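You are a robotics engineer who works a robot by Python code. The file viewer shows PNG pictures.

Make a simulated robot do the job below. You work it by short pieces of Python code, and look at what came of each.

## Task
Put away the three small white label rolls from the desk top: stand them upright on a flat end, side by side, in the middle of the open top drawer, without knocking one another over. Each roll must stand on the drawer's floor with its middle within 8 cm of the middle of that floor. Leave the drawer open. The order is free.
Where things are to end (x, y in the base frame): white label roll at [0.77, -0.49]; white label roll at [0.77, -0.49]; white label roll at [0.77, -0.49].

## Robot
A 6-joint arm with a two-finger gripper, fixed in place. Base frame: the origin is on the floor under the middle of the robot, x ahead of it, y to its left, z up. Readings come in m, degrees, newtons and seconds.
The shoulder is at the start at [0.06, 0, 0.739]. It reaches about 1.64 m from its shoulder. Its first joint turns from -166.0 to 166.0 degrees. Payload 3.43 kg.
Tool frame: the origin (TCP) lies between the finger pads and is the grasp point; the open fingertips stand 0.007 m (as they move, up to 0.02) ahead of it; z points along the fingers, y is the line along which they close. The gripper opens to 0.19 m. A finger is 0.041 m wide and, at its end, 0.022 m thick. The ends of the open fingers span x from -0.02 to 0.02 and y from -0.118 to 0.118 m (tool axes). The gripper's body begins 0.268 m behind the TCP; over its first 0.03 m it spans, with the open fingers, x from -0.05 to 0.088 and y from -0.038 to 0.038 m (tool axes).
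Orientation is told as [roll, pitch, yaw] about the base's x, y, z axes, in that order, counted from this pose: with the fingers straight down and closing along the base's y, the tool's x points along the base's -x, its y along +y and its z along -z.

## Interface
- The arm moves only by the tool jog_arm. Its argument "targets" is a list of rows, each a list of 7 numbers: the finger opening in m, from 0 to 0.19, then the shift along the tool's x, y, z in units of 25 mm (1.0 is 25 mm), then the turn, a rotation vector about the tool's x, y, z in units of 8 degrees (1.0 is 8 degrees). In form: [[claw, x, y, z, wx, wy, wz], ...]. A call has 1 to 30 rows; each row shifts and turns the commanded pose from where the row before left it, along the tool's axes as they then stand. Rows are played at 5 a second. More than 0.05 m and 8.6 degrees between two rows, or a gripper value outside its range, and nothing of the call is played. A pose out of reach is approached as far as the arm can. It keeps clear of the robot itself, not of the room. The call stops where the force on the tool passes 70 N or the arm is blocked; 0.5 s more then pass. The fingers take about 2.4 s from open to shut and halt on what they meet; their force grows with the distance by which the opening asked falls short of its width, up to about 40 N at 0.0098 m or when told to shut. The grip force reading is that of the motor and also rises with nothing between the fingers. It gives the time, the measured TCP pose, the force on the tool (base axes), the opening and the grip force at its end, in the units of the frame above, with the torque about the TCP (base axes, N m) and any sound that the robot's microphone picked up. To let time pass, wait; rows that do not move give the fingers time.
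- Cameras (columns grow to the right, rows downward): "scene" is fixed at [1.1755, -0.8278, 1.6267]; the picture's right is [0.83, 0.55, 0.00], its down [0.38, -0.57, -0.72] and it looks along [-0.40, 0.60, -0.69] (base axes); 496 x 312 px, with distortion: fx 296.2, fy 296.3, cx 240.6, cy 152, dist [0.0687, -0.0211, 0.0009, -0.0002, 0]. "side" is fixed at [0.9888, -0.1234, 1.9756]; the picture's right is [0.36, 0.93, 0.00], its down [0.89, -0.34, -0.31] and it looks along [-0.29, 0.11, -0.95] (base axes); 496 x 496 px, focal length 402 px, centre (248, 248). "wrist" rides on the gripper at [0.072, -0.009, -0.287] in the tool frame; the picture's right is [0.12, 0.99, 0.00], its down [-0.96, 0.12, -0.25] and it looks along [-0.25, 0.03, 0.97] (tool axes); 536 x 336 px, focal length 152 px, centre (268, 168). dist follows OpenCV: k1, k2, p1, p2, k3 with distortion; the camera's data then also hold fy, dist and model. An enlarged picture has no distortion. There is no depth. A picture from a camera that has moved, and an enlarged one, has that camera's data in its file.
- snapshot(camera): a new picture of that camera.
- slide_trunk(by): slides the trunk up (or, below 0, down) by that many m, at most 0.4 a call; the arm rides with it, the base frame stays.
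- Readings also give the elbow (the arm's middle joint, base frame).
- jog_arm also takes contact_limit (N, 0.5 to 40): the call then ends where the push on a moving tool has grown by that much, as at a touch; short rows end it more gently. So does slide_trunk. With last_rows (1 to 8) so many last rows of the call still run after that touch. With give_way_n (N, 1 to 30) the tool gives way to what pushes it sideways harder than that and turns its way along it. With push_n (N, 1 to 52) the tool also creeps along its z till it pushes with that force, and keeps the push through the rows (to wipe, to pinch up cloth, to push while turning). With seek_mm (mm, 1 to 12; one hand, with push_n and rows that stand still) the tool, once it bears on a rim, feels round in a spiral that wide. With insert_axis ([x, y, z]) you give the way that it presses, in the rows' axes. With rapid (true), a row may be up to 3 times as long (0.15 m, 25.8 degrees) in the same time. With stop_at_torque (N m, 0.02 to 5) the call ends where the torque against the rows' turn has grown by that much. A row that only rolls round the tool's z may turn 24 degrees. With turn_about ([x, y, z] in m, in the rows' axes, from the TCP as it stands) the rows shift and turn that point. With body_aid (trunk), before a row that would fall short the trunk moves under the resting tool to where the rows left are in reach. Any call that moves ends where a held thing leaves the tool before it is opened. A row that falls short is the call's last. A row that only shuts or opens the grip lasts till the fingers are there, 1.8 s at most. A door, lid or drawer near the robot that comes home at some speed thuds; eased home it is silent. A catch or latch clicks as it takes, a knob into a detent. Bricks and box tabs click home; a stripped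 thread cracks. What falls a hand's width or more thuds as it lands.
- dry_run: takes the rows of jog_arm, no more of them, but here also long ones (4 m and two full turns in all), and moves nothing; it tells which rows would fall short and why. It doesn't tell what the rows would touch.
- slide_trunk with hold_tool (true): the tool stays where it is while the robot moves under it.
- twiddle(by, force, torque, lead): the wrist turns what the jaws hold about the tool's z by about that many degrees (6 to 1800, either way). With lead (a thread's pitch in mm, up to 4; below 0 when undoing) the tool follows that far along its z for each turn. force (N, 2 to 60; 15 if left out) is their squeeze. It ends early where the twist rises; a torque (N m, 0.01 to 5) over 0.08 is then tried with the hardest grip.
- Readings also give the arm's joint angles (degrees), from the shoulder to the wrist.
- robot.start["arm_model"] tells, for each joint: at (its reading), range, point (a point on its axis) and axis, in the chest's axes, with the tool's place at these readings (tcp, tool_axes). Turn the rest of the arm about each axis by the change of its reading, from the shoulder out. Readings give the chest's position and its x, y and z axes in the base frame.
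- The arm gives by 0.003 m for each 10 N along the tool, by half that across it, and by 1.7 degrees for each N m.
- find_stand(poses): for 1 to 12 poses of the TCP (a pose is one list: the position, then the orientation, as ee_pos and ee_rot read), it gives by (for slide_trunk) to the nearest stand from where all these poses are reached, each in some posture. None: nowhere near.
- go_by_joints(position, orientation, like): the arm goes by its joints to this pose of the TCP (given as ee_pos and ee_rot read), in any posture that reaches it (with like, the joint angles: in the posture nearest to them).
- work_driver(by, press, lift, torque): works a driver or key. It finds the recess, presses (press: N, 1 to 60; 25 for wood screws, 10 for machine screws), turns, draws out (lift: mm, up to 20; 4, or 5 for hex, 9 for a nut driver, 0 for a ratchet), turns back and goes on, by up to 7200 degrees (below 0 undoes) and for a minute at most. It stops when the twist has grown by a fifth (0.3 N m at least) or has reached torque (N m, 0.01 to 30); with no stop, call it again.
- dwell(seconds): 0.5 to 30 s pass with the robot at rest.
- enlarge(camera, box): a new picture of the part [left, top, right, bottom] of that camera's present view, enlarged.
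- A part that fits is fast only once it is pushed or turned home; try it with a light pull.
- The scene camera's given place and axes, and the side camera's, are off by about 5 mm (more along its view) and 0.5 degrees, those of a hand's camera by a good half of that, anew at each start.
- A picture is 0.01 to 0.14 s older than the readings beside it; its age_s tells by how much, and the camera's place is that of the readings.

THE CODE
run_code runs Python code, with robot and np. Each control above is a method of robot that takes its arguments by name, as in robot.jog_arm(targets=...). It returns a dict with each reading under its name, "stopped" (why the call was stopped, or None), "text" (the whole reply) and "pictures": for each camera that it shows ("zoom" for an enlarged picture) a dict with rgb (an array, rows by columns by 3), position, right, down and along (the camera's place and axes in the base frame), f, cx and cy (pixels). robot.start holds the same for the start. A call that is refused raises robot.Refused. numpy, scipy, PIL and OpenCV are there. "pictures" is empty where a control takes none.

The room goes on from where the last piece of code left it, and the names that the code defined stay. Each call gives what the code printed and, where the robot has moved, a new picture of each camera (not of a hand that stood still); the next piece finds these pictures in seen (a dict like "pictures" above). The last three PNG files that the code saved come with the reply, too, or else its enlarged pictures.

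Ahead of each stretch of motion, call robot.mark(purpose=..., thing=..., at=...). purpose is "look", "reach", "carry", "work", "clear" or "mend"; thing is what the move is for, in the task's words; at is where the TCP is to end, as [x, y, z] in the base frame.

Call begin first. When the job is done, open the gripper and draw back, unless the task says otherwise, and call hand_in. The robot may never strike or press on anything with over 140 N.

Request:
begin()

```text
The code runs in /workdir/runs/start0.
time_s: 0.0
ee_pos: [0.8385, -0.3465, 1.0851]
ee_rot: [0.0, 0.0, 0.0]
wrist_force: [0.3, -0.7, -0.5]
ft_torque: [-0.01, -0.01, 0.0]
gripper_width: 0.1898
grasp_force: 0.0
joint angles: [24.0, 26.7, 0.0, 51.7, 0.0, 101.7, -24.0]
elbow: [0.3898, -0.1477, 1.3474]
trunk travel left (down, up): [-0.114, 0.126]
chest position: [0.0008, -0.0006, 0.739]
chest axes: [[1.0, 0.0, -0.0001], [0.0, 1.0, 0.0001], [0.0001, -0.0001, 1.0]]
at 0 s; pictures: scene, wrist, side
```

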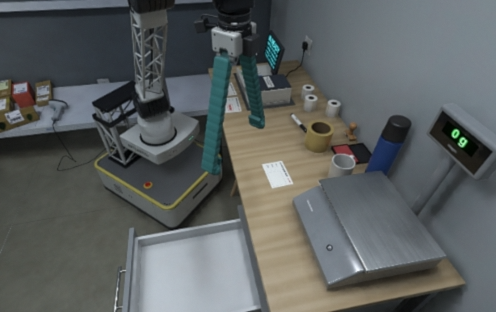

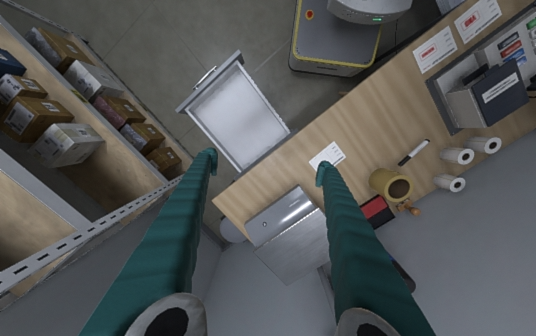

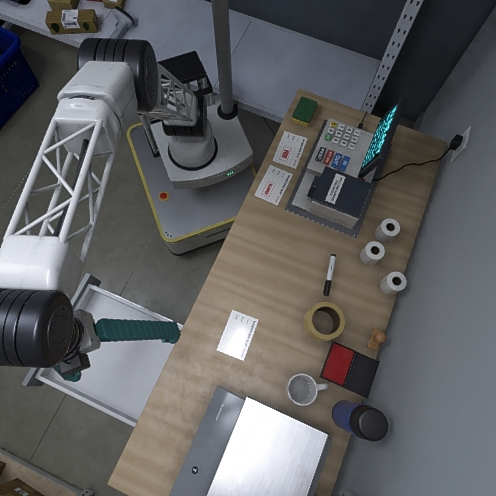

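```python
from PIL import Image
import pprint
s=robot.start
for k,v in s.items():
    if k!='pictures': print(k, v)
for k,p in s['pictures'].items():
    print(k,{a:b for a,b in p.items() if a!='rgb'})
z1=robot.enlarge(camera='side',box=[340,205,430,305])['pictures']['zoom']
z2=robot.enlarge(camera='scene',box=[280,70,360,130])['pictures']['zoom']
z3=robot.enlarge(camera='wrist',box=[420,120,520,205])['pictures']['zoom']
for i,z in enumerate([z1,z2,z3]):
    print(z['rgb'].shape,{a:b for a,b in z.items() if a!='rgb'})
    Image.fromarray(z['rgb']).save(f'z{i}.png')
```

```text
stopped None
text time_s: 0.0
ee_pos: [0.8385, -0.3465, 1.0851]
ee_rot: [0.0, 0.0, 0.0]
wrist_force: [0.3, -0.7, -0.5]
ft_torque: [-0.01, -0.01, 0.0]
gripper_width: 0.1898
grasp_force: 0.0
joint angles: [24.0, 26.7, 0.0, 51.7, 0.0, 101.7, -24.0]
elbow: [0.3898, -0.1477, 1.3474]
trunk travel left (down, up): [-0.114, 0.126]
chest position: [0.0008, -0.0006, 0.739]
chest axes: [[1.0, 0.0, -0.0001], [0.0, 1.0, 0.0001], [0.0001, -0.0001, 1.0]]
time_s 0.0
ee_pos [0.8385, -0.3465, 1.0851]
ee_rot [0.0, 0.0, 0.0]
wrist_force [0.3, -0.7, -0.5]
ft_torque [-0.01, -0.01, 0.0]
gripper_width 0.1898
grasp_force 0.0
joint angles [24.0, 26.7, 0.0, 51.7, 0.0, 101.7, -24.0]
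elbow [0.3898, -0.1477, 1.3474]
trunk travel left (down, up) [-0.114, 0.126]
chest position [0.0008, -0.0006, 0.739]
chest axes [[1.0, 0.0, -0.0001], [0.0, 1.0, 0.0001], [0.0001, -0.0001, 1.0]]
arm_model {'at': [24.01, 26.65, 0.0, 51.67, 0.0, 101.69, -24.02], 'range': [[-164.0, 164.0], [-84.0, 118.0], [0.0, 0.0], [2.0, 147.0], [-164.0, 164.0], [-115.0, 115.0], [-172.0, 172.0]], 'point': [[0.0599, 0.0, -0.2143], [0.0599, 0.0001, 0.0001], [0.1469, -0.0387, 0.1898], [0.3886, -0.1464, 0.6112], [0.5265, -0.2078, 0.691], [0.8382, -0.3466, 0.7616], [0.8382, -0.3466, 0.6916]], 'axis': [[0.0001, -0.0001, -1.0], [0.407, 0.9134, 0.0], [0.0, 0.0, 0.0], [0.407, 0.9134, 0.0], [0.8945, -0.3985, 0.2026], [0.407, 0.9134, -0.0001], [0.0, -0.0001, -1.0]], 'slides': [False, False, False, False, False, False, False], 'tcp': [0.8382, -0.3467, 0.3466], 'tool_axes': [[-1.0, -0.0001, 0.0], [-0.0001, 1.0, -0.0001], [0.0, -0.0001, -1.0]]}
scene {'position': array([ 1.1755, -0.8278,  1.6267]), 'right': array([0.8324, 0.5542, 0.    ]), 'down': array([ 0.3817, -0.5733, -0.725 ]), 'along': array([-0.4018,  0.6035, -0.6887]), 'f': 296.2, 'cx': 240.6, 'cy': 152.0, 'fy': 296.3, 'dist': array([ 0.0687, -0.0211,  0.0009, -0.0002,  0.    ]), 'model': 'radial', 'age_s': 0.08}
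wrist {'position': array([ 0.7662, -0.3551,  1.3733]), 'right': array([-1.183e-01,  9.930e-01,  9.000e-04]), 'down': array([0.9623, 0.1145, 0.2465]), 'along': array([ 0.2447,  0.03  , -0.9691]), 'f': 152.5, 'cx': 268.0, 'cy': 168.0, 'age_s': 0.037}
side {'position': array([ 0.9888, -0.1234,  1.9756]), 'right': array([0.3564, 0.9343, 0.    ]), 'down': array([ 0.8874, -0.3385, -0.3129]), 'along': array([-0.2924,  0.1115, -0.9498]), 'f': 402.3, 'cx': 248.0, 'cy': 248.0, 'age_s': 0.047}
(496, 496, 3) {'position': array([ 0.9888, -0.1234,  1.9756]), 'right': array([0.3564, 0.9343, 0.    ]), 'down': array([ 0.8874, -0.3385, -0.3129]), 'along': array([-0.2924,  0.1115, -0.9498]), 'f': 1995.6, 'cx': -431.5, 'cy': 213.3, 'age_s': 0.047}
(312, 496, 3) {'position': array([ 1.1755, -0.8278,  1.6267]), 'right': array([0.8324, 0.5542, 0.    ]), 'down': array([ 0.3817, -0.5733, -0.725 ]), 'along': array([-0.4018,  0.6035, -0.6887]), 'f': 1544.8, 'cx': -162.4, 'cy': 425.2, 'age_s': 0.08}
(336, 536, 3) {'position': array([ 0.7662, -0.3551,  1.3733]), 'right': array([-1.183e-01,  9.930e-01,  9.000e-04]), 'down': array([0.9623, 0.1145, 0.2465]), 'along': array([ 0.2447,  0.03  , -0.9691]), 'f': 603.0, 'cx': -523.4, 'cy': 189.7, 'age_s': 0.037}
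at 0 s; pictures: z0.png, z1.png, z2.png
```

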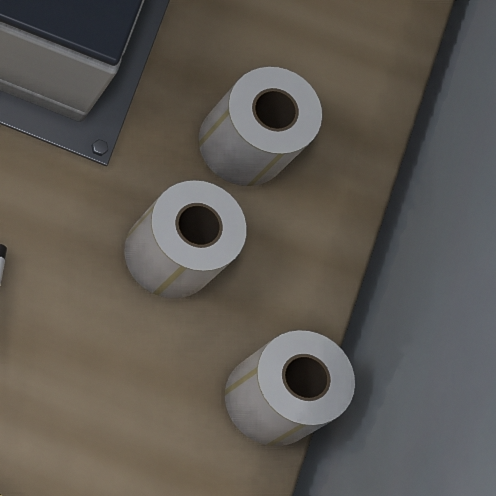

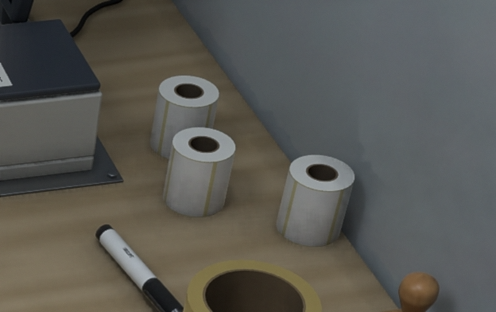

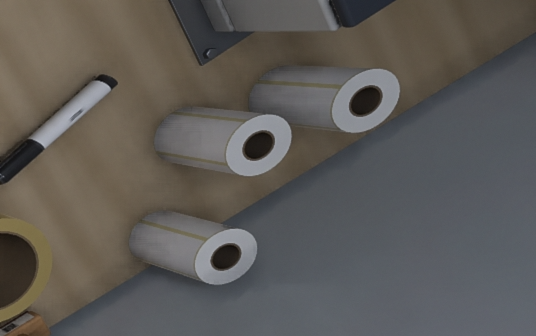

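```python
import cv2
def ray(c,u,v):
    if 'dist' in c and c['dist'] is not None:
        K=np.array([[c['f'],0,c['cx']],[0,c.get('fy',c['f']),c['cy']],[0,0,1]])
        x,y=cv2.undistortPoints(np.array([[[u,v]]],float),K,np.array(c['dist']))[0,0]
    else:
        x=(u-c['cx'])/c['f'];y=(v-c['cy'])/c['f']
    d=x*np.array(c['right'])+y*np.array(c['down'])+np.array(c['along'])
    return np.array(c['position']),d/np.linalg.norm(d)
def tri(*obs):
    A=np.zeros((3,3));b=np.zeros(3);R=[ray(*o) for o in obs]
    for p,d in R:
        M=np.eye(3)-np.outer(d,d);A+=M;b+=M@p
    X=np.linalg.solve(A,b)
    return X,[round(float(np.linalg.norm(np.cross(X-p,d))),4) for p,d in R]
def onz(c,u,v,z):
    p,d=ray(c,u,v);return p+d*(z-p[2])/d[2]
def proj(c,X):
    q=np.array(X)-c['position'];x=q@c['right']/(q@c['along']);y=q@c['down']/(q@c['along'])
    if 'dist' in c:
        k1,k2,p1,p2,k3=c['dist'];r=x*x+y*y;g=1+k1*r+k2*r*r
        x,y=x*g+2*p1*x*y+p2*(r+2*x*x),y*g+p1*(r+2*y*y)+2*p2*x*y
    return np.array([c['cx']+c['f']*x,c['cy']+c['f']*y])
np.set_printoptions(precision=4,suppress=True)
for a,b,c in [((275.5,109),(188.5,91),(366,100.5)),((199,225),(204,144),(259,145)),((306,377),(322,172.5),(226,256.5))]:
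    print(tri((z1,*a),(z2,*b),(z3,*c)), tri((z1,*a),(z2,*b)))
S0=s['pictures']
d1=robot.enlarge(camera='side',box=[10,255,200,445])['pictures']['zoom']
d2=robot.enlarge(camera='scene',box=[100,195,286,312])['pictures']['zoom']
d3=robot.enlarge(camera='wrist',box=[150,40,320,190])['pictures']['zoom']
for i,z in enumerate([d1,d2,d3]):
    Image.fromarray(z['rgb']).resize((z['rgb'].shape[1]*2,z['rgb'].shape[0]*2),Image.LANCZOS).save(f'z{i}.png')
```

```text
(array([0.7303, 0.4421, 0.8326]), [0.0026, 0.0056, 0.0032]) (array([0.7332, 0.4389, 0.8369]), [0.0038, 0.0038])
(array([0.7805, 0.3649, 0.8325]), [0.0026, 0.0058, 0.0036]) (array([0.7835, 0.3616, 0.8373]), [0.0037, 0.0037])
(array([0.8875, 0.3824, 0.8312]), [0.0029, 0.006, 0.0035]) (array([0.89  , 0.3786, 0.8365]), [0.004, 0.004])
at 0 s; pictures: z0.png, z1.png, z2.png
```

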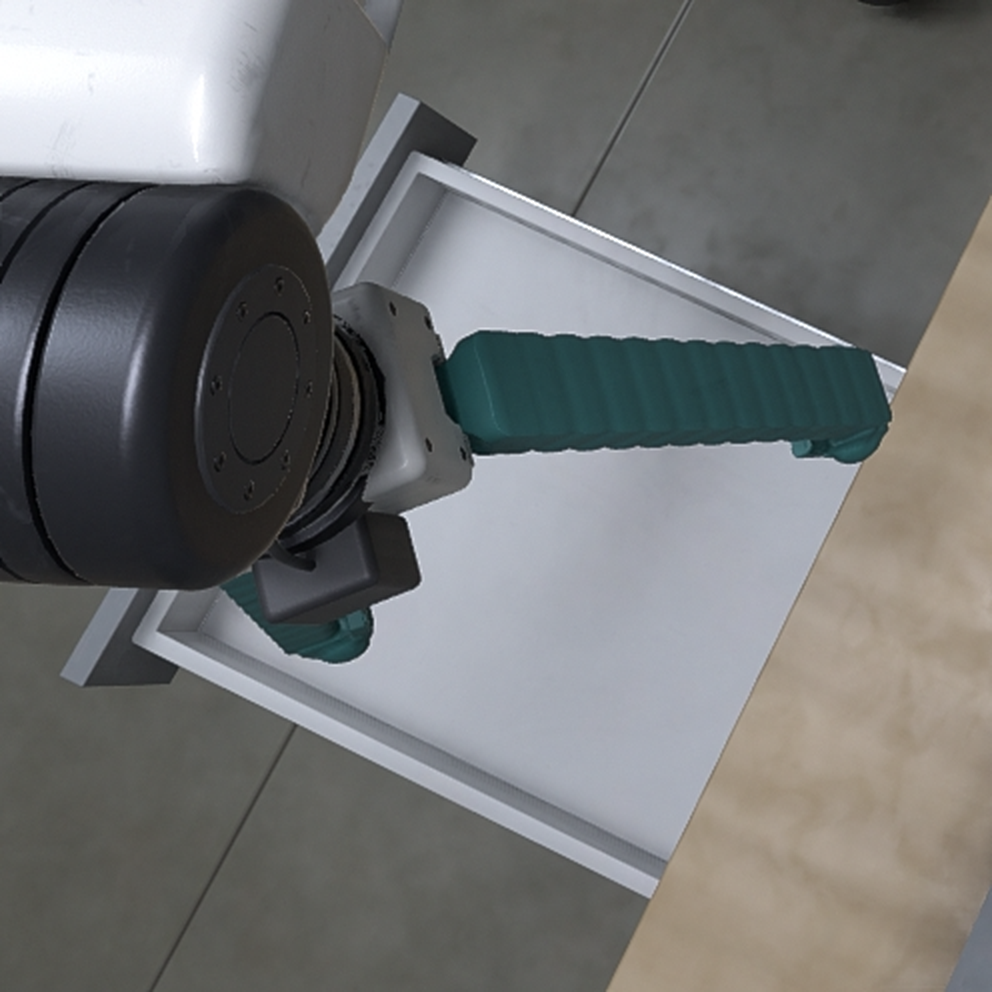

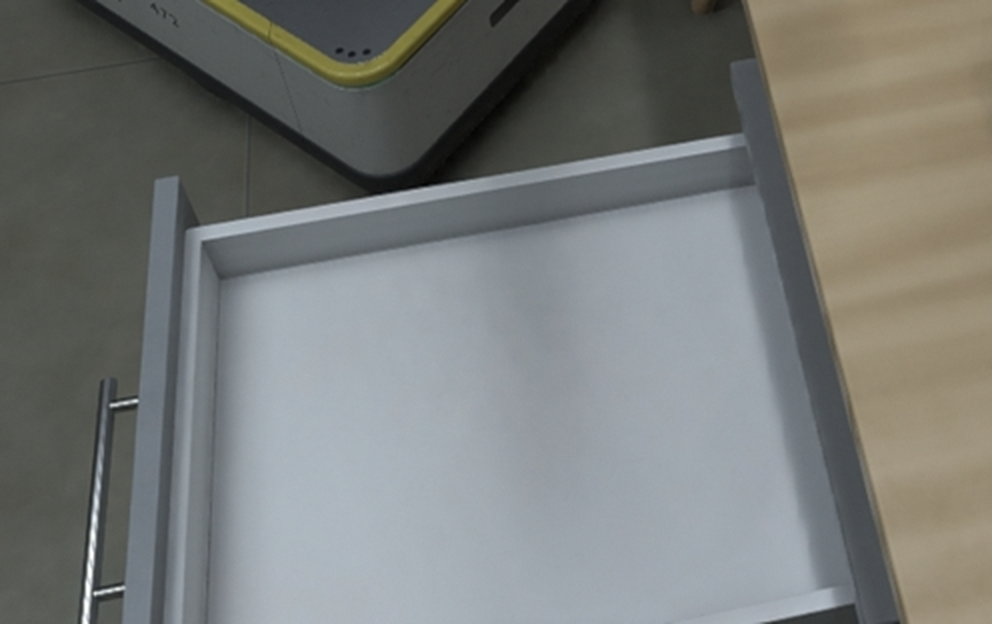

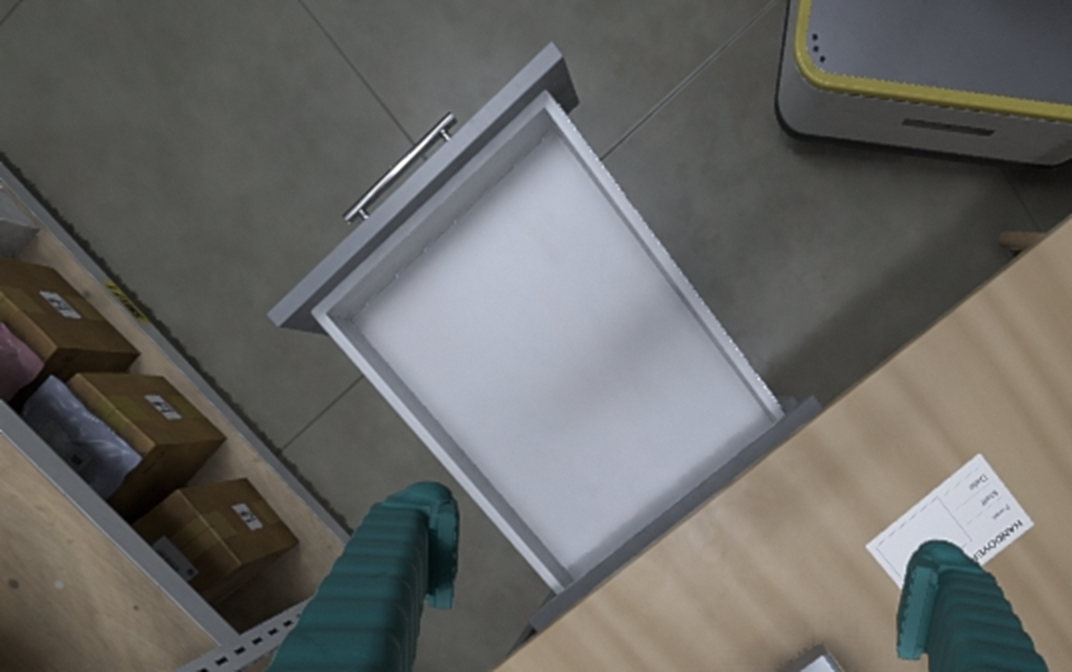

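```python
def h(c,u,v): return (c,u/2,v/2)
print('floor corner',tri(h(d1,448,190),h(d2,221,279),h(d3,555,131)))
print('rim inner',tri(h(d1,420,171),h(d2,203,241),h(d3,545,108)))
print('front top',tri(h(d1,399,94),h(d2,156,179),h(d3,551,42)))
print('floor corner2',tri(h(d1,203,632),h(d3,353,318)))
print('rim inner2',tri(h(d1,158,630),h(d3,326,314)))
print('front top2',tri(h(d1,61,674),h(d3,268,314)))
print('rim back',tri(h(d2,747,147),h(d3,776,419)))
print('rim back2',tri(h(d2,849,586),h(d3,567,586)))
e1=robot.enlarge(camera='side',box=[200,230,400,430])['pictures']['zoom']
e2=robot.enlarge(camera='scene',box=[225,25,425,195])['pictures']['zoom']
e3=robot.enlarge(camera='side',box=[270,80,490,300])['pictures']['zoom']
for i,z in enumerate([e1,e2,e3]):
    Image.fromarray(z['rgb']).resize((z['rgb'].shape[1]*2,z['rgb'].shape[0]*2),Image.LANCZOS).save(f'z{i}.png')
```

```text
floor corner (array([ 0.4946, -0.5354,  0.5064]), [0.0038, 0.0028, 0.0032])
rim inner (array([ 0.4923, -0.5355,  0.5599]), [0.0032, 0.0032, 0.0032])
front top (array([ 0.4449, -0.5272,  0.5905]), [0.003, 0.0023, 0.0034])
floor corner2 (array([ 0.7142, -0.7984,  0.4251]), [0.0024, 0.0024])
rim inner2 (array([ 0.7183, -0.7872,  0.5156]), [0.0017, 0.0017])
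front top2 (array([ 0.7274, -0.8411,  0.5392]), [0.0015, 0.0015])
rim back (array([ 0.7787, -0.2407,  0.5479]), [0.0046, 0.0046])
rim back2 (array([ 1.0135, -0.4721,  0.5379]), [0.0033, 0.0033])
at 0 s; pictures: z0.png, z1.png, z2.png
```

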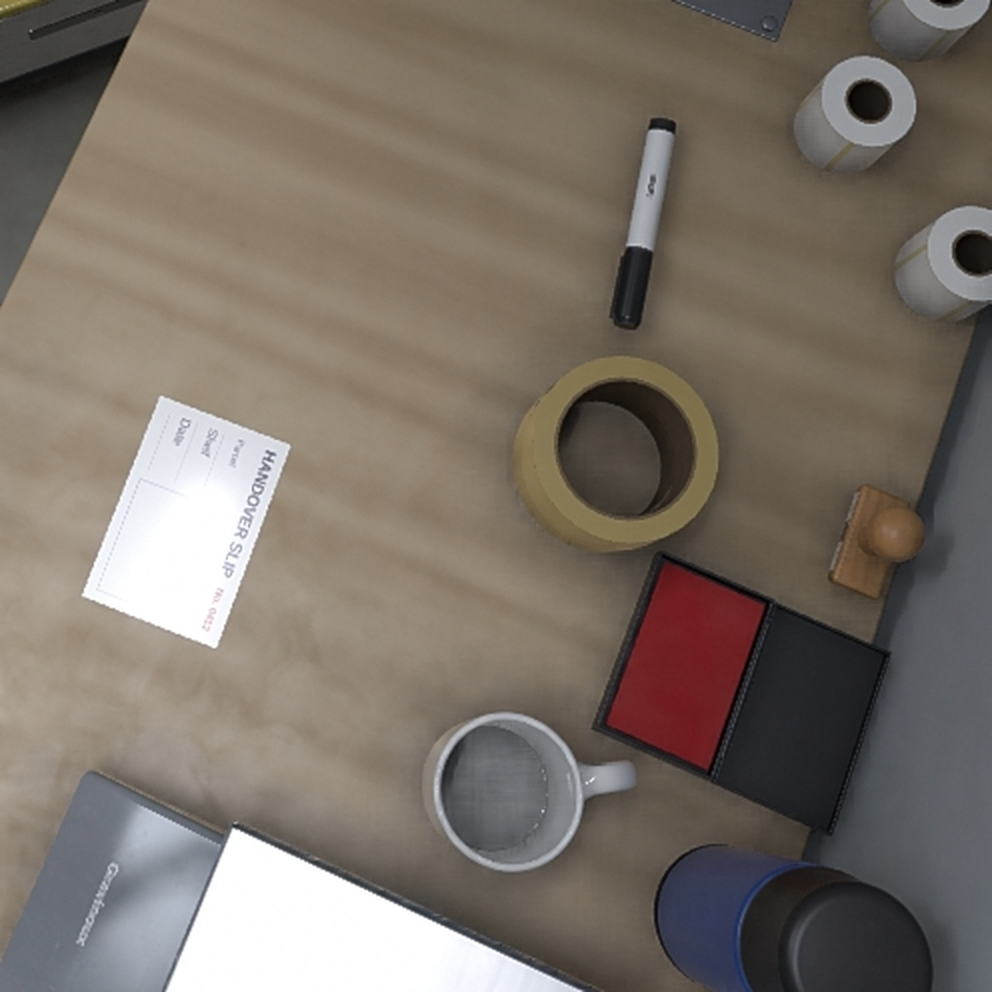

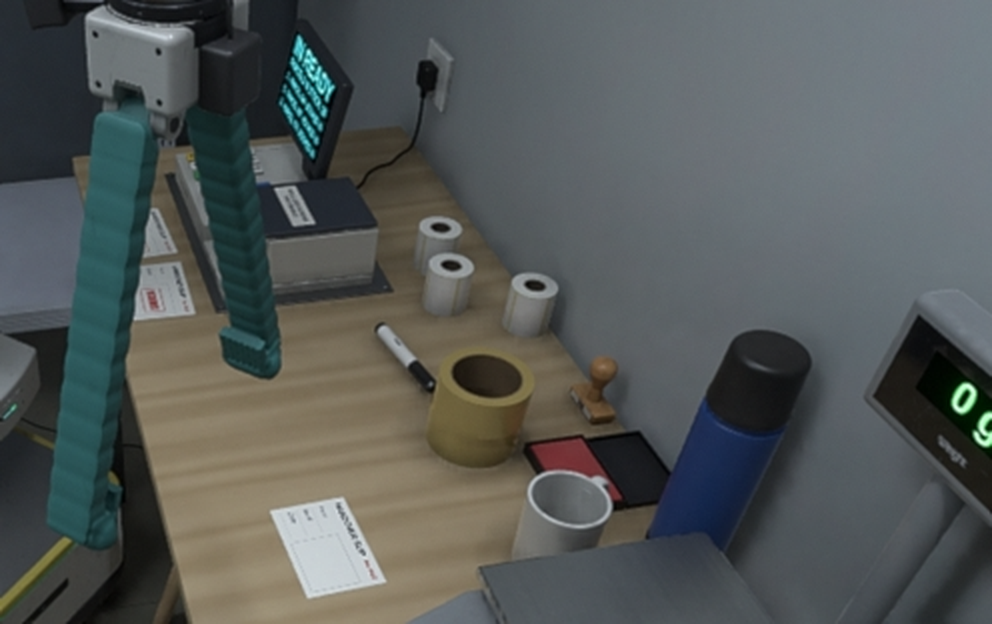

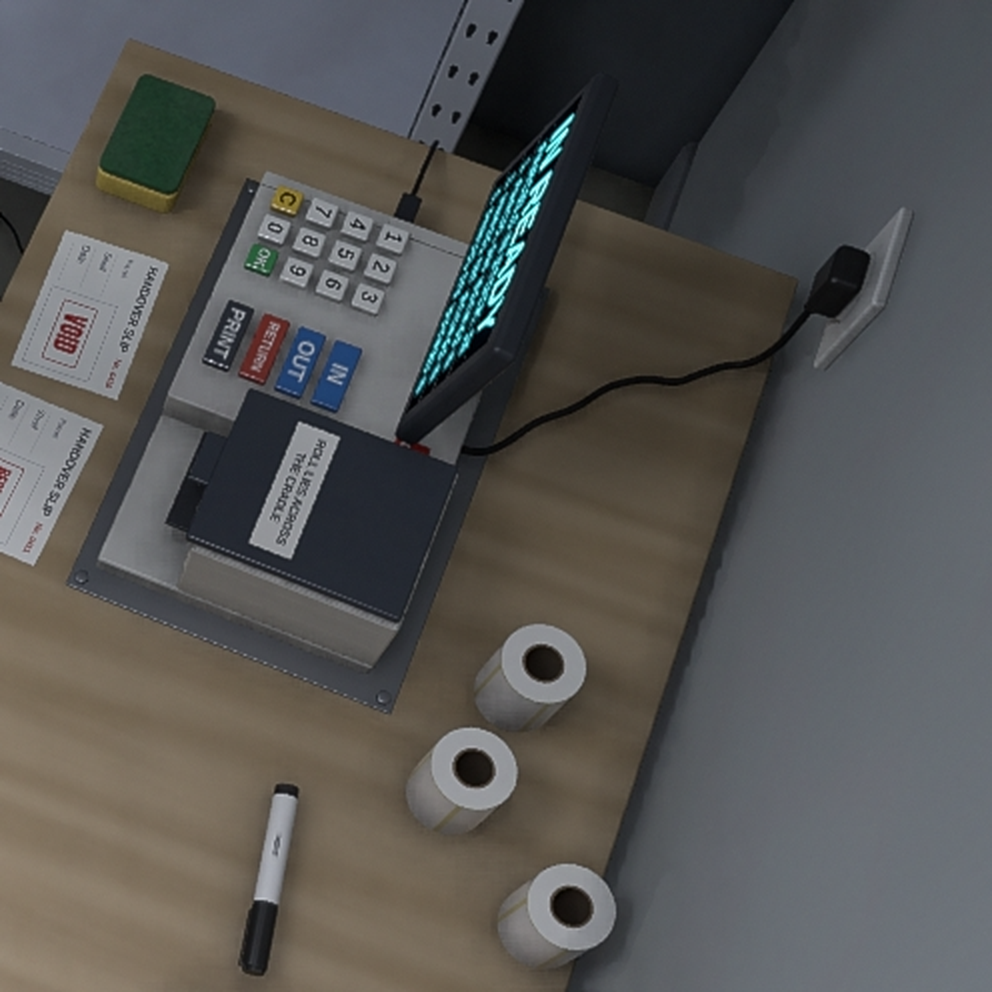

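```python
f1=robot.enlarge(camera='wrist',box=[290,70,490,230])['pictures']['zoom']
f2=robot.enlarge(camera='scene',box=[170,0,300,90])['pictures']['zoom']
f3=robot.enlarge(camera='scene',box=[170,80,300,185])['pictures']['zoom']
def sv(*zs,k=2):
    for i,z in enumerate(zs):
        Image.fromarray(z['rgb']).resize((z['rgb'].shape[1]*k,z['rgb'].shape[0]*k),Image.LANCZOS).save(f'z{i}.png')
sv(f1,f2,f3)
for a,b in [((161,396),(270,510)),((290,444),(343,497)),((216,647),(386,582)),((82,595),(307,598)),((777,41),(392,291))]:
    print(tri(h(e1,*a),h(e2,*b)))
print('desk far corner',tri(h(e3,797,279),h(e2,402,127)))
print('desk far corner front',tri(h(e3,131,39),h(e2,73,157)))
print('socket',tri(h(e3,905,208),h(e2,430,38)),tri(h(e3,822,368),h(e2,443,113)))
print('printer top',tri(h(e3,402,619),h(e2,377,226)))
print('screen top',tri(h(e3,503,354),h(e2,350,85)),tri(h(e3,606,76),h(e2,303,20)))
print('bottle',tri(h(e1,860,952),h(e2,771,352)))
```

```text
(array([ 0.7868, -0.0945,  0.7748]), [0.0023, 0.0023])
(array([ 0.8419, -0.032 ,  0.7734]), [0.0031, 0.0031])
(array([ 0.9356, -0.115 ,  0.7724]), [0.0029, 0.0029])
(array([ 0.8796, -0.178 ,  0.7728]), [0.0023, 0.0023])
(array([0.7142, 0.3508, 0.7761]), [0.0024, 0.0024])
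desk far corner (array([0.5104, 0.7952, 0.7745]), [0.007, 0.007])
desk far corner front (array([0.1234, 0.4057, 0.7772]), [0.003, 0.003])
socket (array([0.5543, 0.7575, 0.9464]), [0.0036, 0.0036]) (array([0.611 , 0.7105, 0.8592]), [0.0042, 0.0042])
printer top (array([0.6782, 0.3522, 0.8643]), [0.0036, 0.0036])
screen top (array([0.5836, 0.4254, 1.0051]), [0.0043, 0.0043]) (array([0.4261, 0.5793, 1.0051]), [0.0052, 0.0052])
bottle (array([1.1704, 0.1015, 1.0277]), [0.0048, 0.0048])
at 0 s; pictures: z0.png, z1.png, z2.png
```

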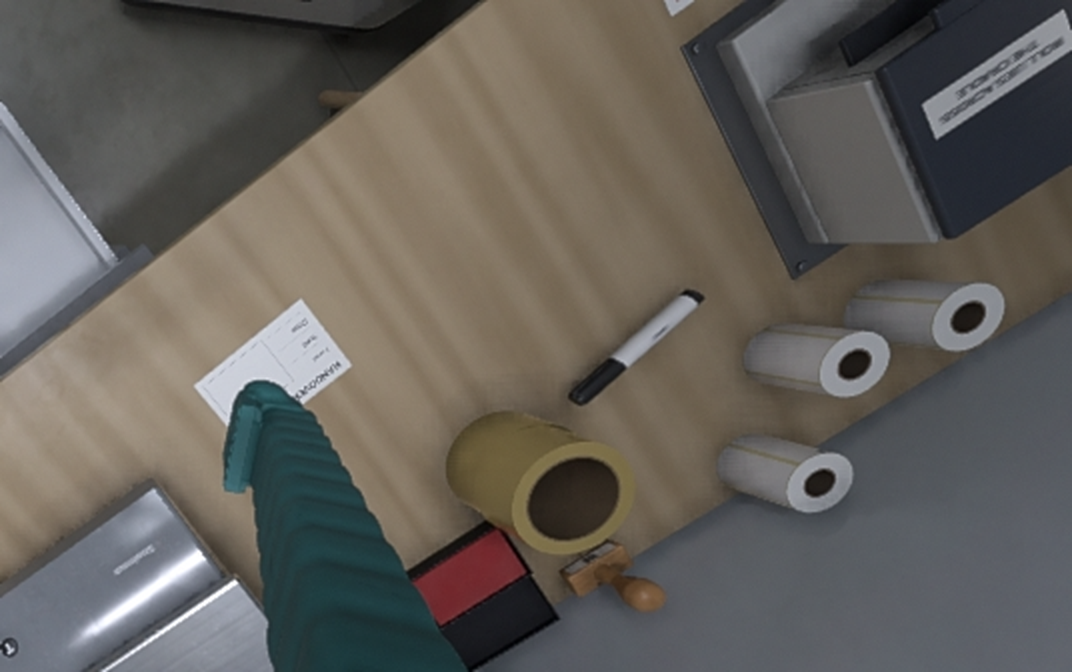

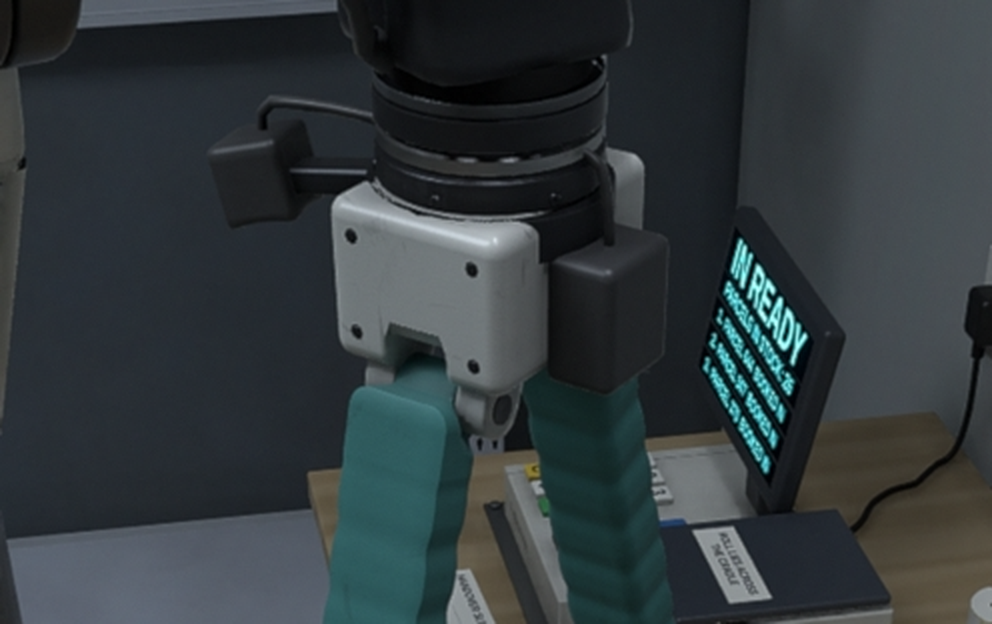

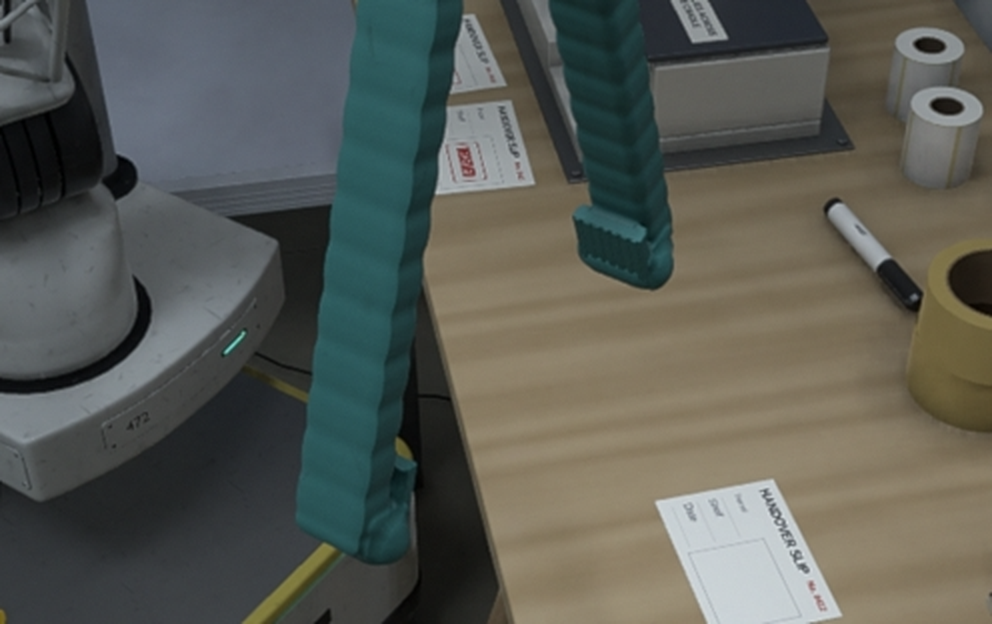

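```python
from scipy.spatial.transform import Rotation as Rot
from scipy.optimize import least_squares
for c in (z1,d1,e1,e3): c['n']='side'
for c in (z2,d2,e2,f2,f3): c['n']='scene'
for c in (z3,d3,f1): c['n']='wrist'
P={
'A':[(z1,275.5,109),(z2,188.5,91),(z3,366,100.5)],
'B':[(z1,199,225),(z2,204,144),(z3,259,145)],
'C':[(z1,306,377),(z2,322,172.5),(z3,226,256.5)],
's1':[h(e1,161,396),h(f3,655,500),h(f1,301,299)],
's2':[h(e1,290,444),h(f3,773,479),h(f1,352,366)],
's3':[h(e1,216,647),h(e2,386,582)],
's4':[h(e1,82,595),h(e2,307,598),h(f1,194,386)],
'pl1':[h(e1,777,41),h(f3,855,149),h(f1,794,279)],
'pl2':[h(e3,67,584),h(f3,569,183),h(f1,682,47)],
'dk1':[h(e3,797,279),h(f2,935,412)],
'dk2':[h(e3,131,39),h(f2,307,472)],
'fl':[h(d1,448,190),h(d2,221,279),h(d3,555,131)],
'rim':[h(d1,420,171),h(d2,203,241),h(d3,545,108)],
'ft':[h(d1,399,94),h(d2,156,179),h(d3,551,42)],
'fl2':[h(d1,203,632),h(d3,353,318)],
'rim2':[h(d1,158,630),h(d3,326,314)],
'ft2':[h(d1,61,674),h(d3,268,314)],
'pt':[h(e3,402,619),h(e2,377,226)],
'so1':[h(e3,905,208),h(e2,430,38)],
'so2':[h(e3,822,368),h(e2,443,113)],
}
planes=[['s1','s2','s3','s4','dk1','dk2'],['A','B','C'],['rim','rim2'],['ft','ft2']]
names=['scene','side','wrist']
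def cor(c,x):
    i=names.index(c['n']);t=x[6*i:6*i+3];w=x[6*i+3:6*i+6]
    M=np.array([c['right'],c['down'],c['along']]).T
    M2=M@Rot.from_rotvec(w).as_matrix()
    o=dict(c);o['position']=c['position']+M@t;o['right'],o['down'],o['along']=M2.T
    return o
def BA():
    ks=list(P);X0=np.concatenate([tri(*P[k])[0] for k in ks])
    sig=np.array([.005,.005,.008]+[.0087]*3+[.005,.005,.008]+[.0087]*3+[.003,.003,.004]+[.005]*3)
    def res(x):
        r=list(x[:18]/sig);X=dict(zip(ks,x[18:].reshape(-1,3)))
        for k in ks:
            for c,u,v in P[k]:
                r+=list((proj(cor(c,x),X[k])-[u,v])/0.7)
        for pl in planes:
            zz=np.array([X[k][2] for k in pl]);r+=list((zz-zz.mean())/.0005)
        return np.array(r)
    o=least_squares(res,np.r_[np.zeros(18),X0],loss='soft_l1',x_scale=0.01)
    print('cost',o.cost,'cam',(o.x[:18]/sig).round(2))
    return o.x[:18],dict(zip(ks,o.x[18:].reshape(-1,3)))
cx,X=BA()
for k in X: print(k,X[k])
zd=X['s1'][2]
be=[onz(cor(e3,cx),797/2,279/2,zd),onz(cor(z1,cx),455,0,zd),onz(cor(z1,cx),293,495,zd),onz(cor(e1,cx),805/2,855/2,zd)]
print(np.array(be))
u=be[-1]-be[0];u/=np.linalg.norm(u);n=np.array([-u[1],u[0],0]);print(u,n,np.degrees(np.arctan2(u[1],u[0])))
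for k in X: print(k,round(X[k]@u,4),round(X[k]@n,4))
print([b@n for b in be])
zt=X['A'][2]
print('dia',np.linalg.norm(onz(cor(z1,cx),229,110,zt)-onz(cor(z1,cx),322,110,zt)),np.linalg.norm(onz(cor(z1,cx),258,377,zt)-onz(cor(z1,cx),355,378,zt)))
```

```text
cost 5.449112225292847 cam [-0.14  0.73  0.61  0.34 -0.38  0.06 -0.11 -0.27 -0.21  0.16  0.46  0.15
  0.13  0.24 -0.31 -0.16 -0.03 -0.09]
A [0.7272 0.449  0.8282]
B [0.7778 0.3708 0.8283]
C [0.8854 0.3872 0.8281]
s1 [ 0.7815 -0.0901  0.7664]
s2 [ 0.8375 -0.0275  0.7664]
s3 [ 0.9316 -0.1115  0.7663]
s4 [ 0.8755 -0.1747  0.7663]
pl1 [0.7092 0.3603 0.7672]
pl2 [0.5348 0.1842 0.7679]
dk1 [0.5002 0.8097 0.7663]
dk2 [0.1088 0.4175 0.7663]
fl [ 0.4906 -0.5342  0.5015]
rim [ 0.4884 -0.5343  0.5549]
ft [ 0.4404 -0.5262  0.5847]
fl2 [ 0.718  -0.7778  0.4645]
rim2 [ 0.7224 -0.7656  0.5549]
ft2 [ 0.7321 -0.8141  0.5847]
pt [0.6715 0.3613 0.8558]
so1 [0.5455 0.7741 0.937 ]
so2 [0.6028 0.7257 0.8495]
[[0.4993 0.8096 0.7664]
 [0.6864 0.627  0.7664]
 [0.943  0.3726 0.7664]
 [1.1578 0.1603 0.7664]]
[ 0.712  -0.7021  0.    ] [0.7021 0.712  0.    ] -44.5985531560591
A 0.2025 0.8302
B 0.2935 0.8102
C 0.3586 0.8974
s1 0.6198 0.4846
s2 0.6156 0.5684
s3 0.7416 0.5747
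s4 0.7461 0.4903
pl1 0.252 0.7545
pl2 0.2515 0.5067
dk1 -0.2124 0.9278
dk2 -0.2157 0.3737
fl 0.7244 -0.0359
rim 0.7229 -0.0375
ft 0.683 -0.0655
fl2 1.0573 -0.0497
rim2 1.0519 -0.0379
ft2 1.0929 -0.0656
pt 0.2245 0.7287
so1 -0.1551 0.9342
so2 -0.0803 0.94
[np.float64(0.9270678824489126), np.float64(0.9283961011696745), np.float64(0.9274083000661704), np.float64(0.9270678824489126)]
dia 0.05755512290650801 0.057369917746841734
at 0 s; pictures: none, as the robot has not moved
```

```python
from scipy.spatial.transform import Slerp
R0=np.diag([-1.,1,-1])
def Rof(rpy): return Rot.from_euler('xyz',rpy,degrees=True).as_matrix()@R0
def rpy(R): return Rot.from_matrix(R@R0.T).as_euler('xyz',degrees=True)
last=robot.start
def cur(): return np.array(last['ee_pos'],float),Rof(last['ee_rot'])
def curve(pts,rad):
    pts=[np.array(p,float) for p in pts];out=[pts[0]]
    for i in range(1,len(pts)-1):
        a,b,c=pts[i-1:i+2];la=np.linalg.norm(a-b);lc=np.linalg.norm(c-b)
        r=rad[i-1] if hasattr(rad,'__len__') else rad
        p=b+(a-b)/la*min(r,la*(0.95 if i==1 else .5));q=b+(c-b)/lc*min(r,lc*(0.95 if i==len(pts)-2 else .5))
        for t in np.linspace(0,1,25): out.append((1-t)**2*p+2*t*(1-t)*b+t*t*q)
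    out.append(pts[-1]);out=np.array(out)
    return out,np.r_[0,np.cumsum(np.linalg.norm(np.diff(out,axis=0),axis=1))]
def plan(pts,R1,claw,step=0.046,rad=0.08,rot=(0,1),ramp=3,claw0=None,nmin=2):
    p0,Ra=cur();C,sl=curve([p0]+list(pts),rad);L=sl[-1]
    sp=Slerp([0,1],Rot.from_matrix([Ra,R1]))
    for N in range(nmin,120):
        i=np.arange(N);w=np.minimum(1,np.minimum((i+.7)/ramp,(N-i-.3)/ramp));f=np.cumsum(w)/w.sum()
        ps=np.array([np.interp(f*L,sl,C[:,k]) for k in range(3)]).T
        Rs=sp(np.clip((f-rot[0])/(rot[1]-rot[0]),0,1)).as_matrix()
        rows=[];p=p0;R=Ra;ok=True
        for q,Q,ff in zip(ps,Rs,f):
            d=R.T@(q-p);wv=Rot.from_matrix(R.T@Q).as_rotvec(degrees=True)
            if np.linalg.norm(d)>step or np.linalg.norm(wv)>8: ok=False;break
            cl=claw if claw0 is None else claw0+(claw-claw0)*min(1,ff*1.5)
            rows.append([float(cl),*map(float,d/.025),*map(float,wv/8)]);p=q;R=Q
        if ok: return rows
def run(rows,**kw):
    global last
    for i in range(0,len(rows),30):
        last=robot.jog_arm(targets=rows[i:i+30],**kw)
        if last['stopped']: break
    print(last['text']);return last
RB=Rof([0,0,-30]);RT=Rof([0,-15,45.4]);print('tool z tilt',RT[:,2],RT[:,2]@n)
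mid=np.array([.77,-.49,0])
print(robot.find_stand(poses=[[*X['B'][:2],.80,0,0,-30],[*X['C'][:2],.80,0,-15,45.4],[*X['A'][:2],.80,0,-15,45.4],[.815,-.535,.535,0,0,-44.6],[.77,-.49,.535,0,-15,-44.6],[.725,-.445,.535,0,-15,-44.6]])['text'])
rows=plan([[*X['B'][:2],1.0],[*X['B'][:2],.895]],RB,0.088,rad=0.12)
print(len(rows),robot.dry_run(targets=rows)['text'])
```

```text
tool z tilt [ 0.1817  0.1843 -0.9659] 0.25881904501999975
by: 0.0
20 every row is in reach
at 0 s; pictures: scene, wrist, side
```

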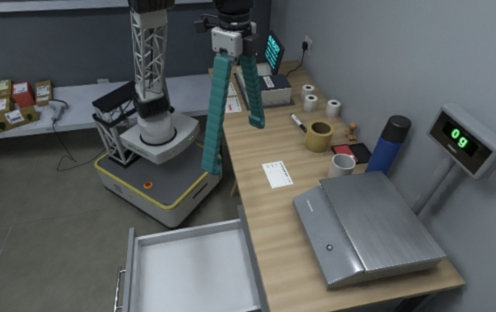

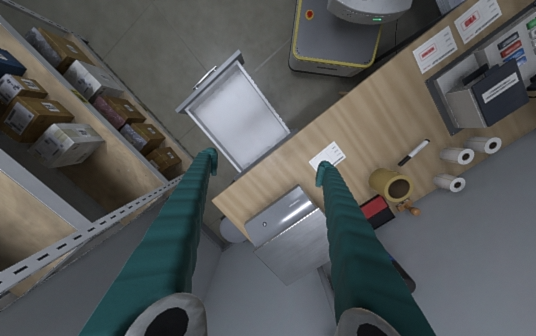

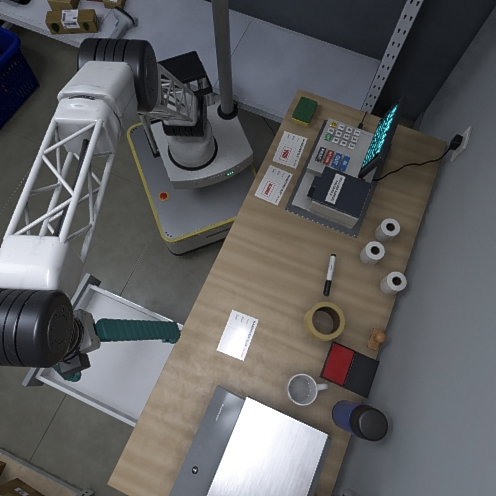

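```python
robot.mark(purpose='reach',thing='white label roll',at=[*map(float,X['B'][:2]),0.805])
run(rows)
w1=robot.enlarge(camera='wrist',box=[188,118,348,218])['pictures']['zoom']
w2=robot.enlarge(camera='scene',box=[260,0,420,130])['pictures']['zoom']
w3=robot.enlarge(camera='side',box=[340,170,496,326])['pictures']['zoom']
sv(w1,w2,w3)
```

```text
time_s: 4.5
ee_pos: [0.7773, 0.3695, 0.8942]
ee_rot: [-0.2, 0.1, -29.7]
wrist_force: [-0.5, -0.2, -0.8]
ft_torque: [-0.01, 0.01, -0.01]
gripper_width: 0.0882
grasp_force: 0.0
joint angles: [-27.2, 21.1, 0.0, 82.3, 0.0, 76.8, 56.9]
elbow: [0.323, 0.1375, 1.3814]
joints allow a turn about the tool's z of: [110.0, -230.0]
trunk travel left (down, up): [-0.114, 0.126]
chest position: [0.0007, -0.0004, 0.739]
chest axes: [[1.0, 0.0, 0.0], [0.0, 1.0, -0.0002], [0.0, 0.0002, 1.0]]
at 4 s; pictures: scene, wrist, side, z0.png, z1.png, z2.png
```

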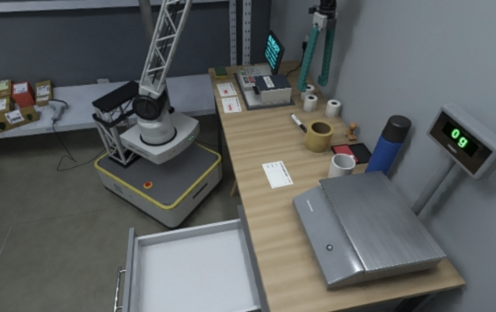

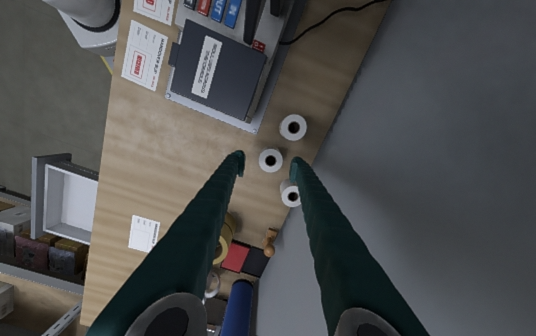

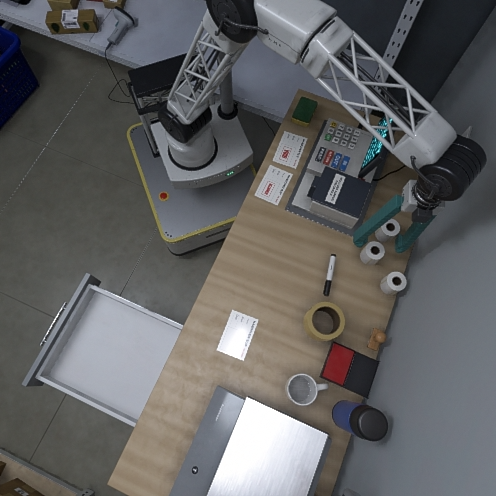

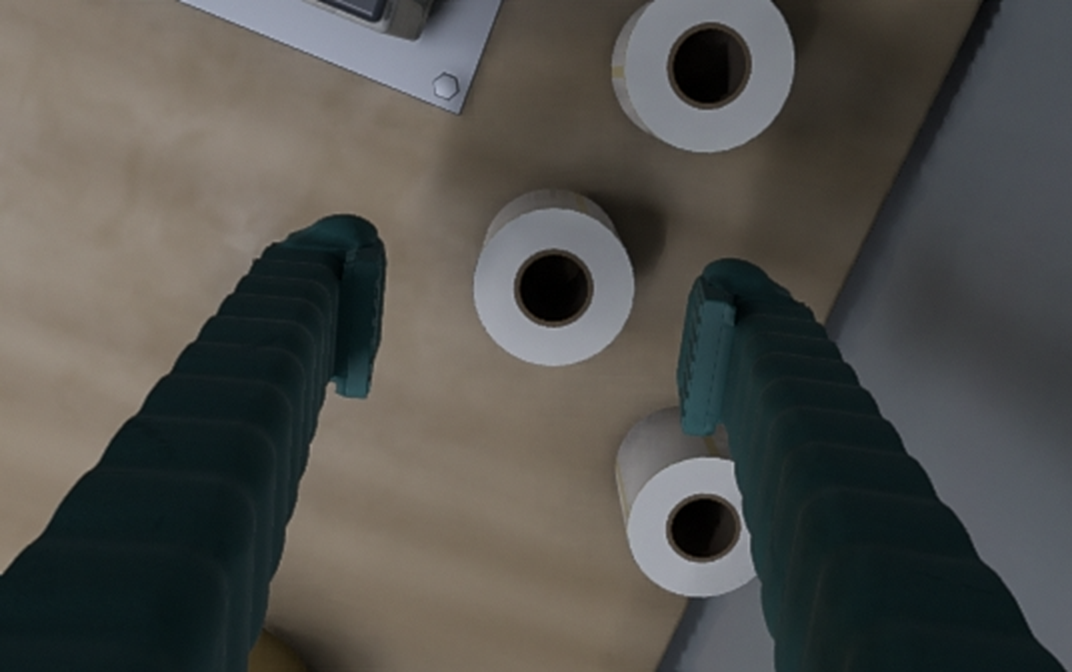

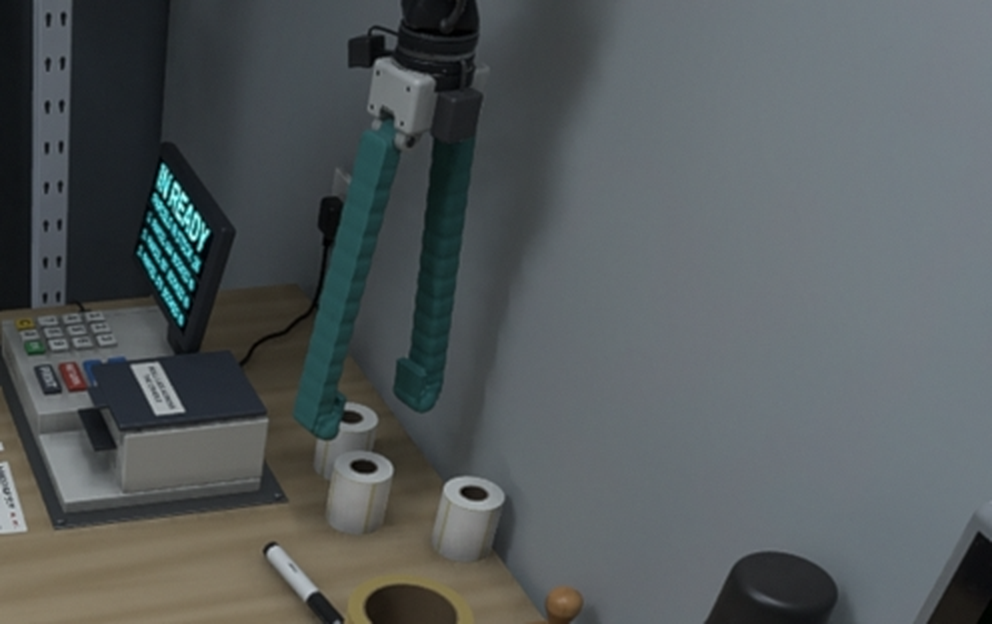

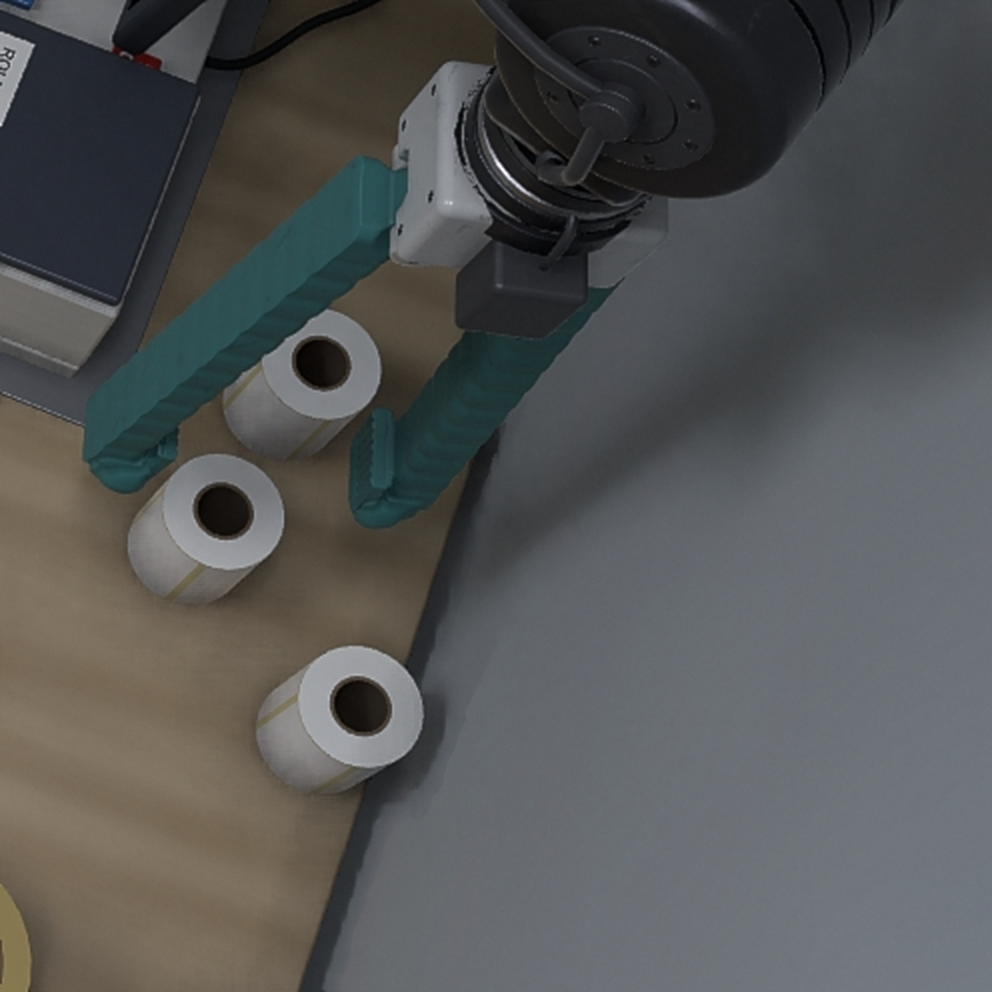

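```python
w1['n']='wrist'
P['A'].append(h(w1,709,65.5));P['B'].append(h(w1,554,288));P['C'].append(h(w1,704,528));P['pl1'].append(h(w1,459,114))
cx,X=BA()
for k in X: print(k,X[k],round(X[k]@u,4),round(X[k]@n,4))
print(onz(w1,277,144,X['B'][2]))
print('tcp px',2*proj(cor(w1,cx),cur()[0]),2*proj(w1,cur()[0]))
g1=robot.enlarge(camera='side',box=[10,255,200,445])['pictures']['zoom'];g1['n']='side'
g2=robot.enlarge(camera='wrist',box=[0,145,170,255])['pictures']['zoom'];g2['n']='wrist'
sv(g1,g2)
```

```text
cost 7.111339040736304 cam [-0.32  1.23  0.17  0.27 -0.02  0.27  0.06 -0.16 -0.55 -0.1   0.61  0.54
 -0.19  0.37 -0.13 -0.64 -0.3   0.67]
A [0.7323 0.4516 0.8251] 0.2044 0.8357
B [0.7828 0.3732 0.8251] 0.2953 0.8154
C [0.8909 0.3895 0.8249] 0.3609 0.9029
s1 [ 0.7849 -0.0898  0.7631] 0.6219 0.4872
s2 [ 0.8413 -0.027   0.763 ] 0.6181 0.5715
s3 [ 0.9355 -0.1117  0.763 ] 0.7446 0.5773
s4 [ 0.879  -0.1751  0.763 ] 0.7488 0.4925
pl1 [0.7142 0.3617 0.7648] 0.2546 0.759
pl2 [0.5382 0.1865 0.7642] 0.2523 0.5107
dk1 [0.5061 0.8142 0.763 ] -0.2113 0.935
dk2 [0.1122 0.4217 0.763 ] -0.2162 0.3791
fl [ 0.4918 -0.5348  0.4972] 0.7256 -0.0355
rim [ 0.4894 -0.5348  0.5507] 0.724 -0.0372
ft [ 0.4412 -0.5264  0.5805] 0.6838 -0.0651
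fl2 [ 0.7189 -0.7812  0.458 ] 1.0604 -0.0515
rim2 [ 0.7234 -0.7682  0.5506] 1.0545 -0.0391
ft2 [ 0.7329 -0.817   0.5805] 1.0955 -0.0672
pt [0.676  0.3639 0.8527] 0.2258 0.7337
so1 [0.5511 0.7783 0.9344] -0.1541 0.9412
so2 [0.6086 0.7296 0.8465] -0.079 0.9468
[0.781  0.3751 0.8251]
tcp px [537.7796 324.3548] [534.3904 331.3957]
at 4 s; pictures: z0.png, z1.png
```

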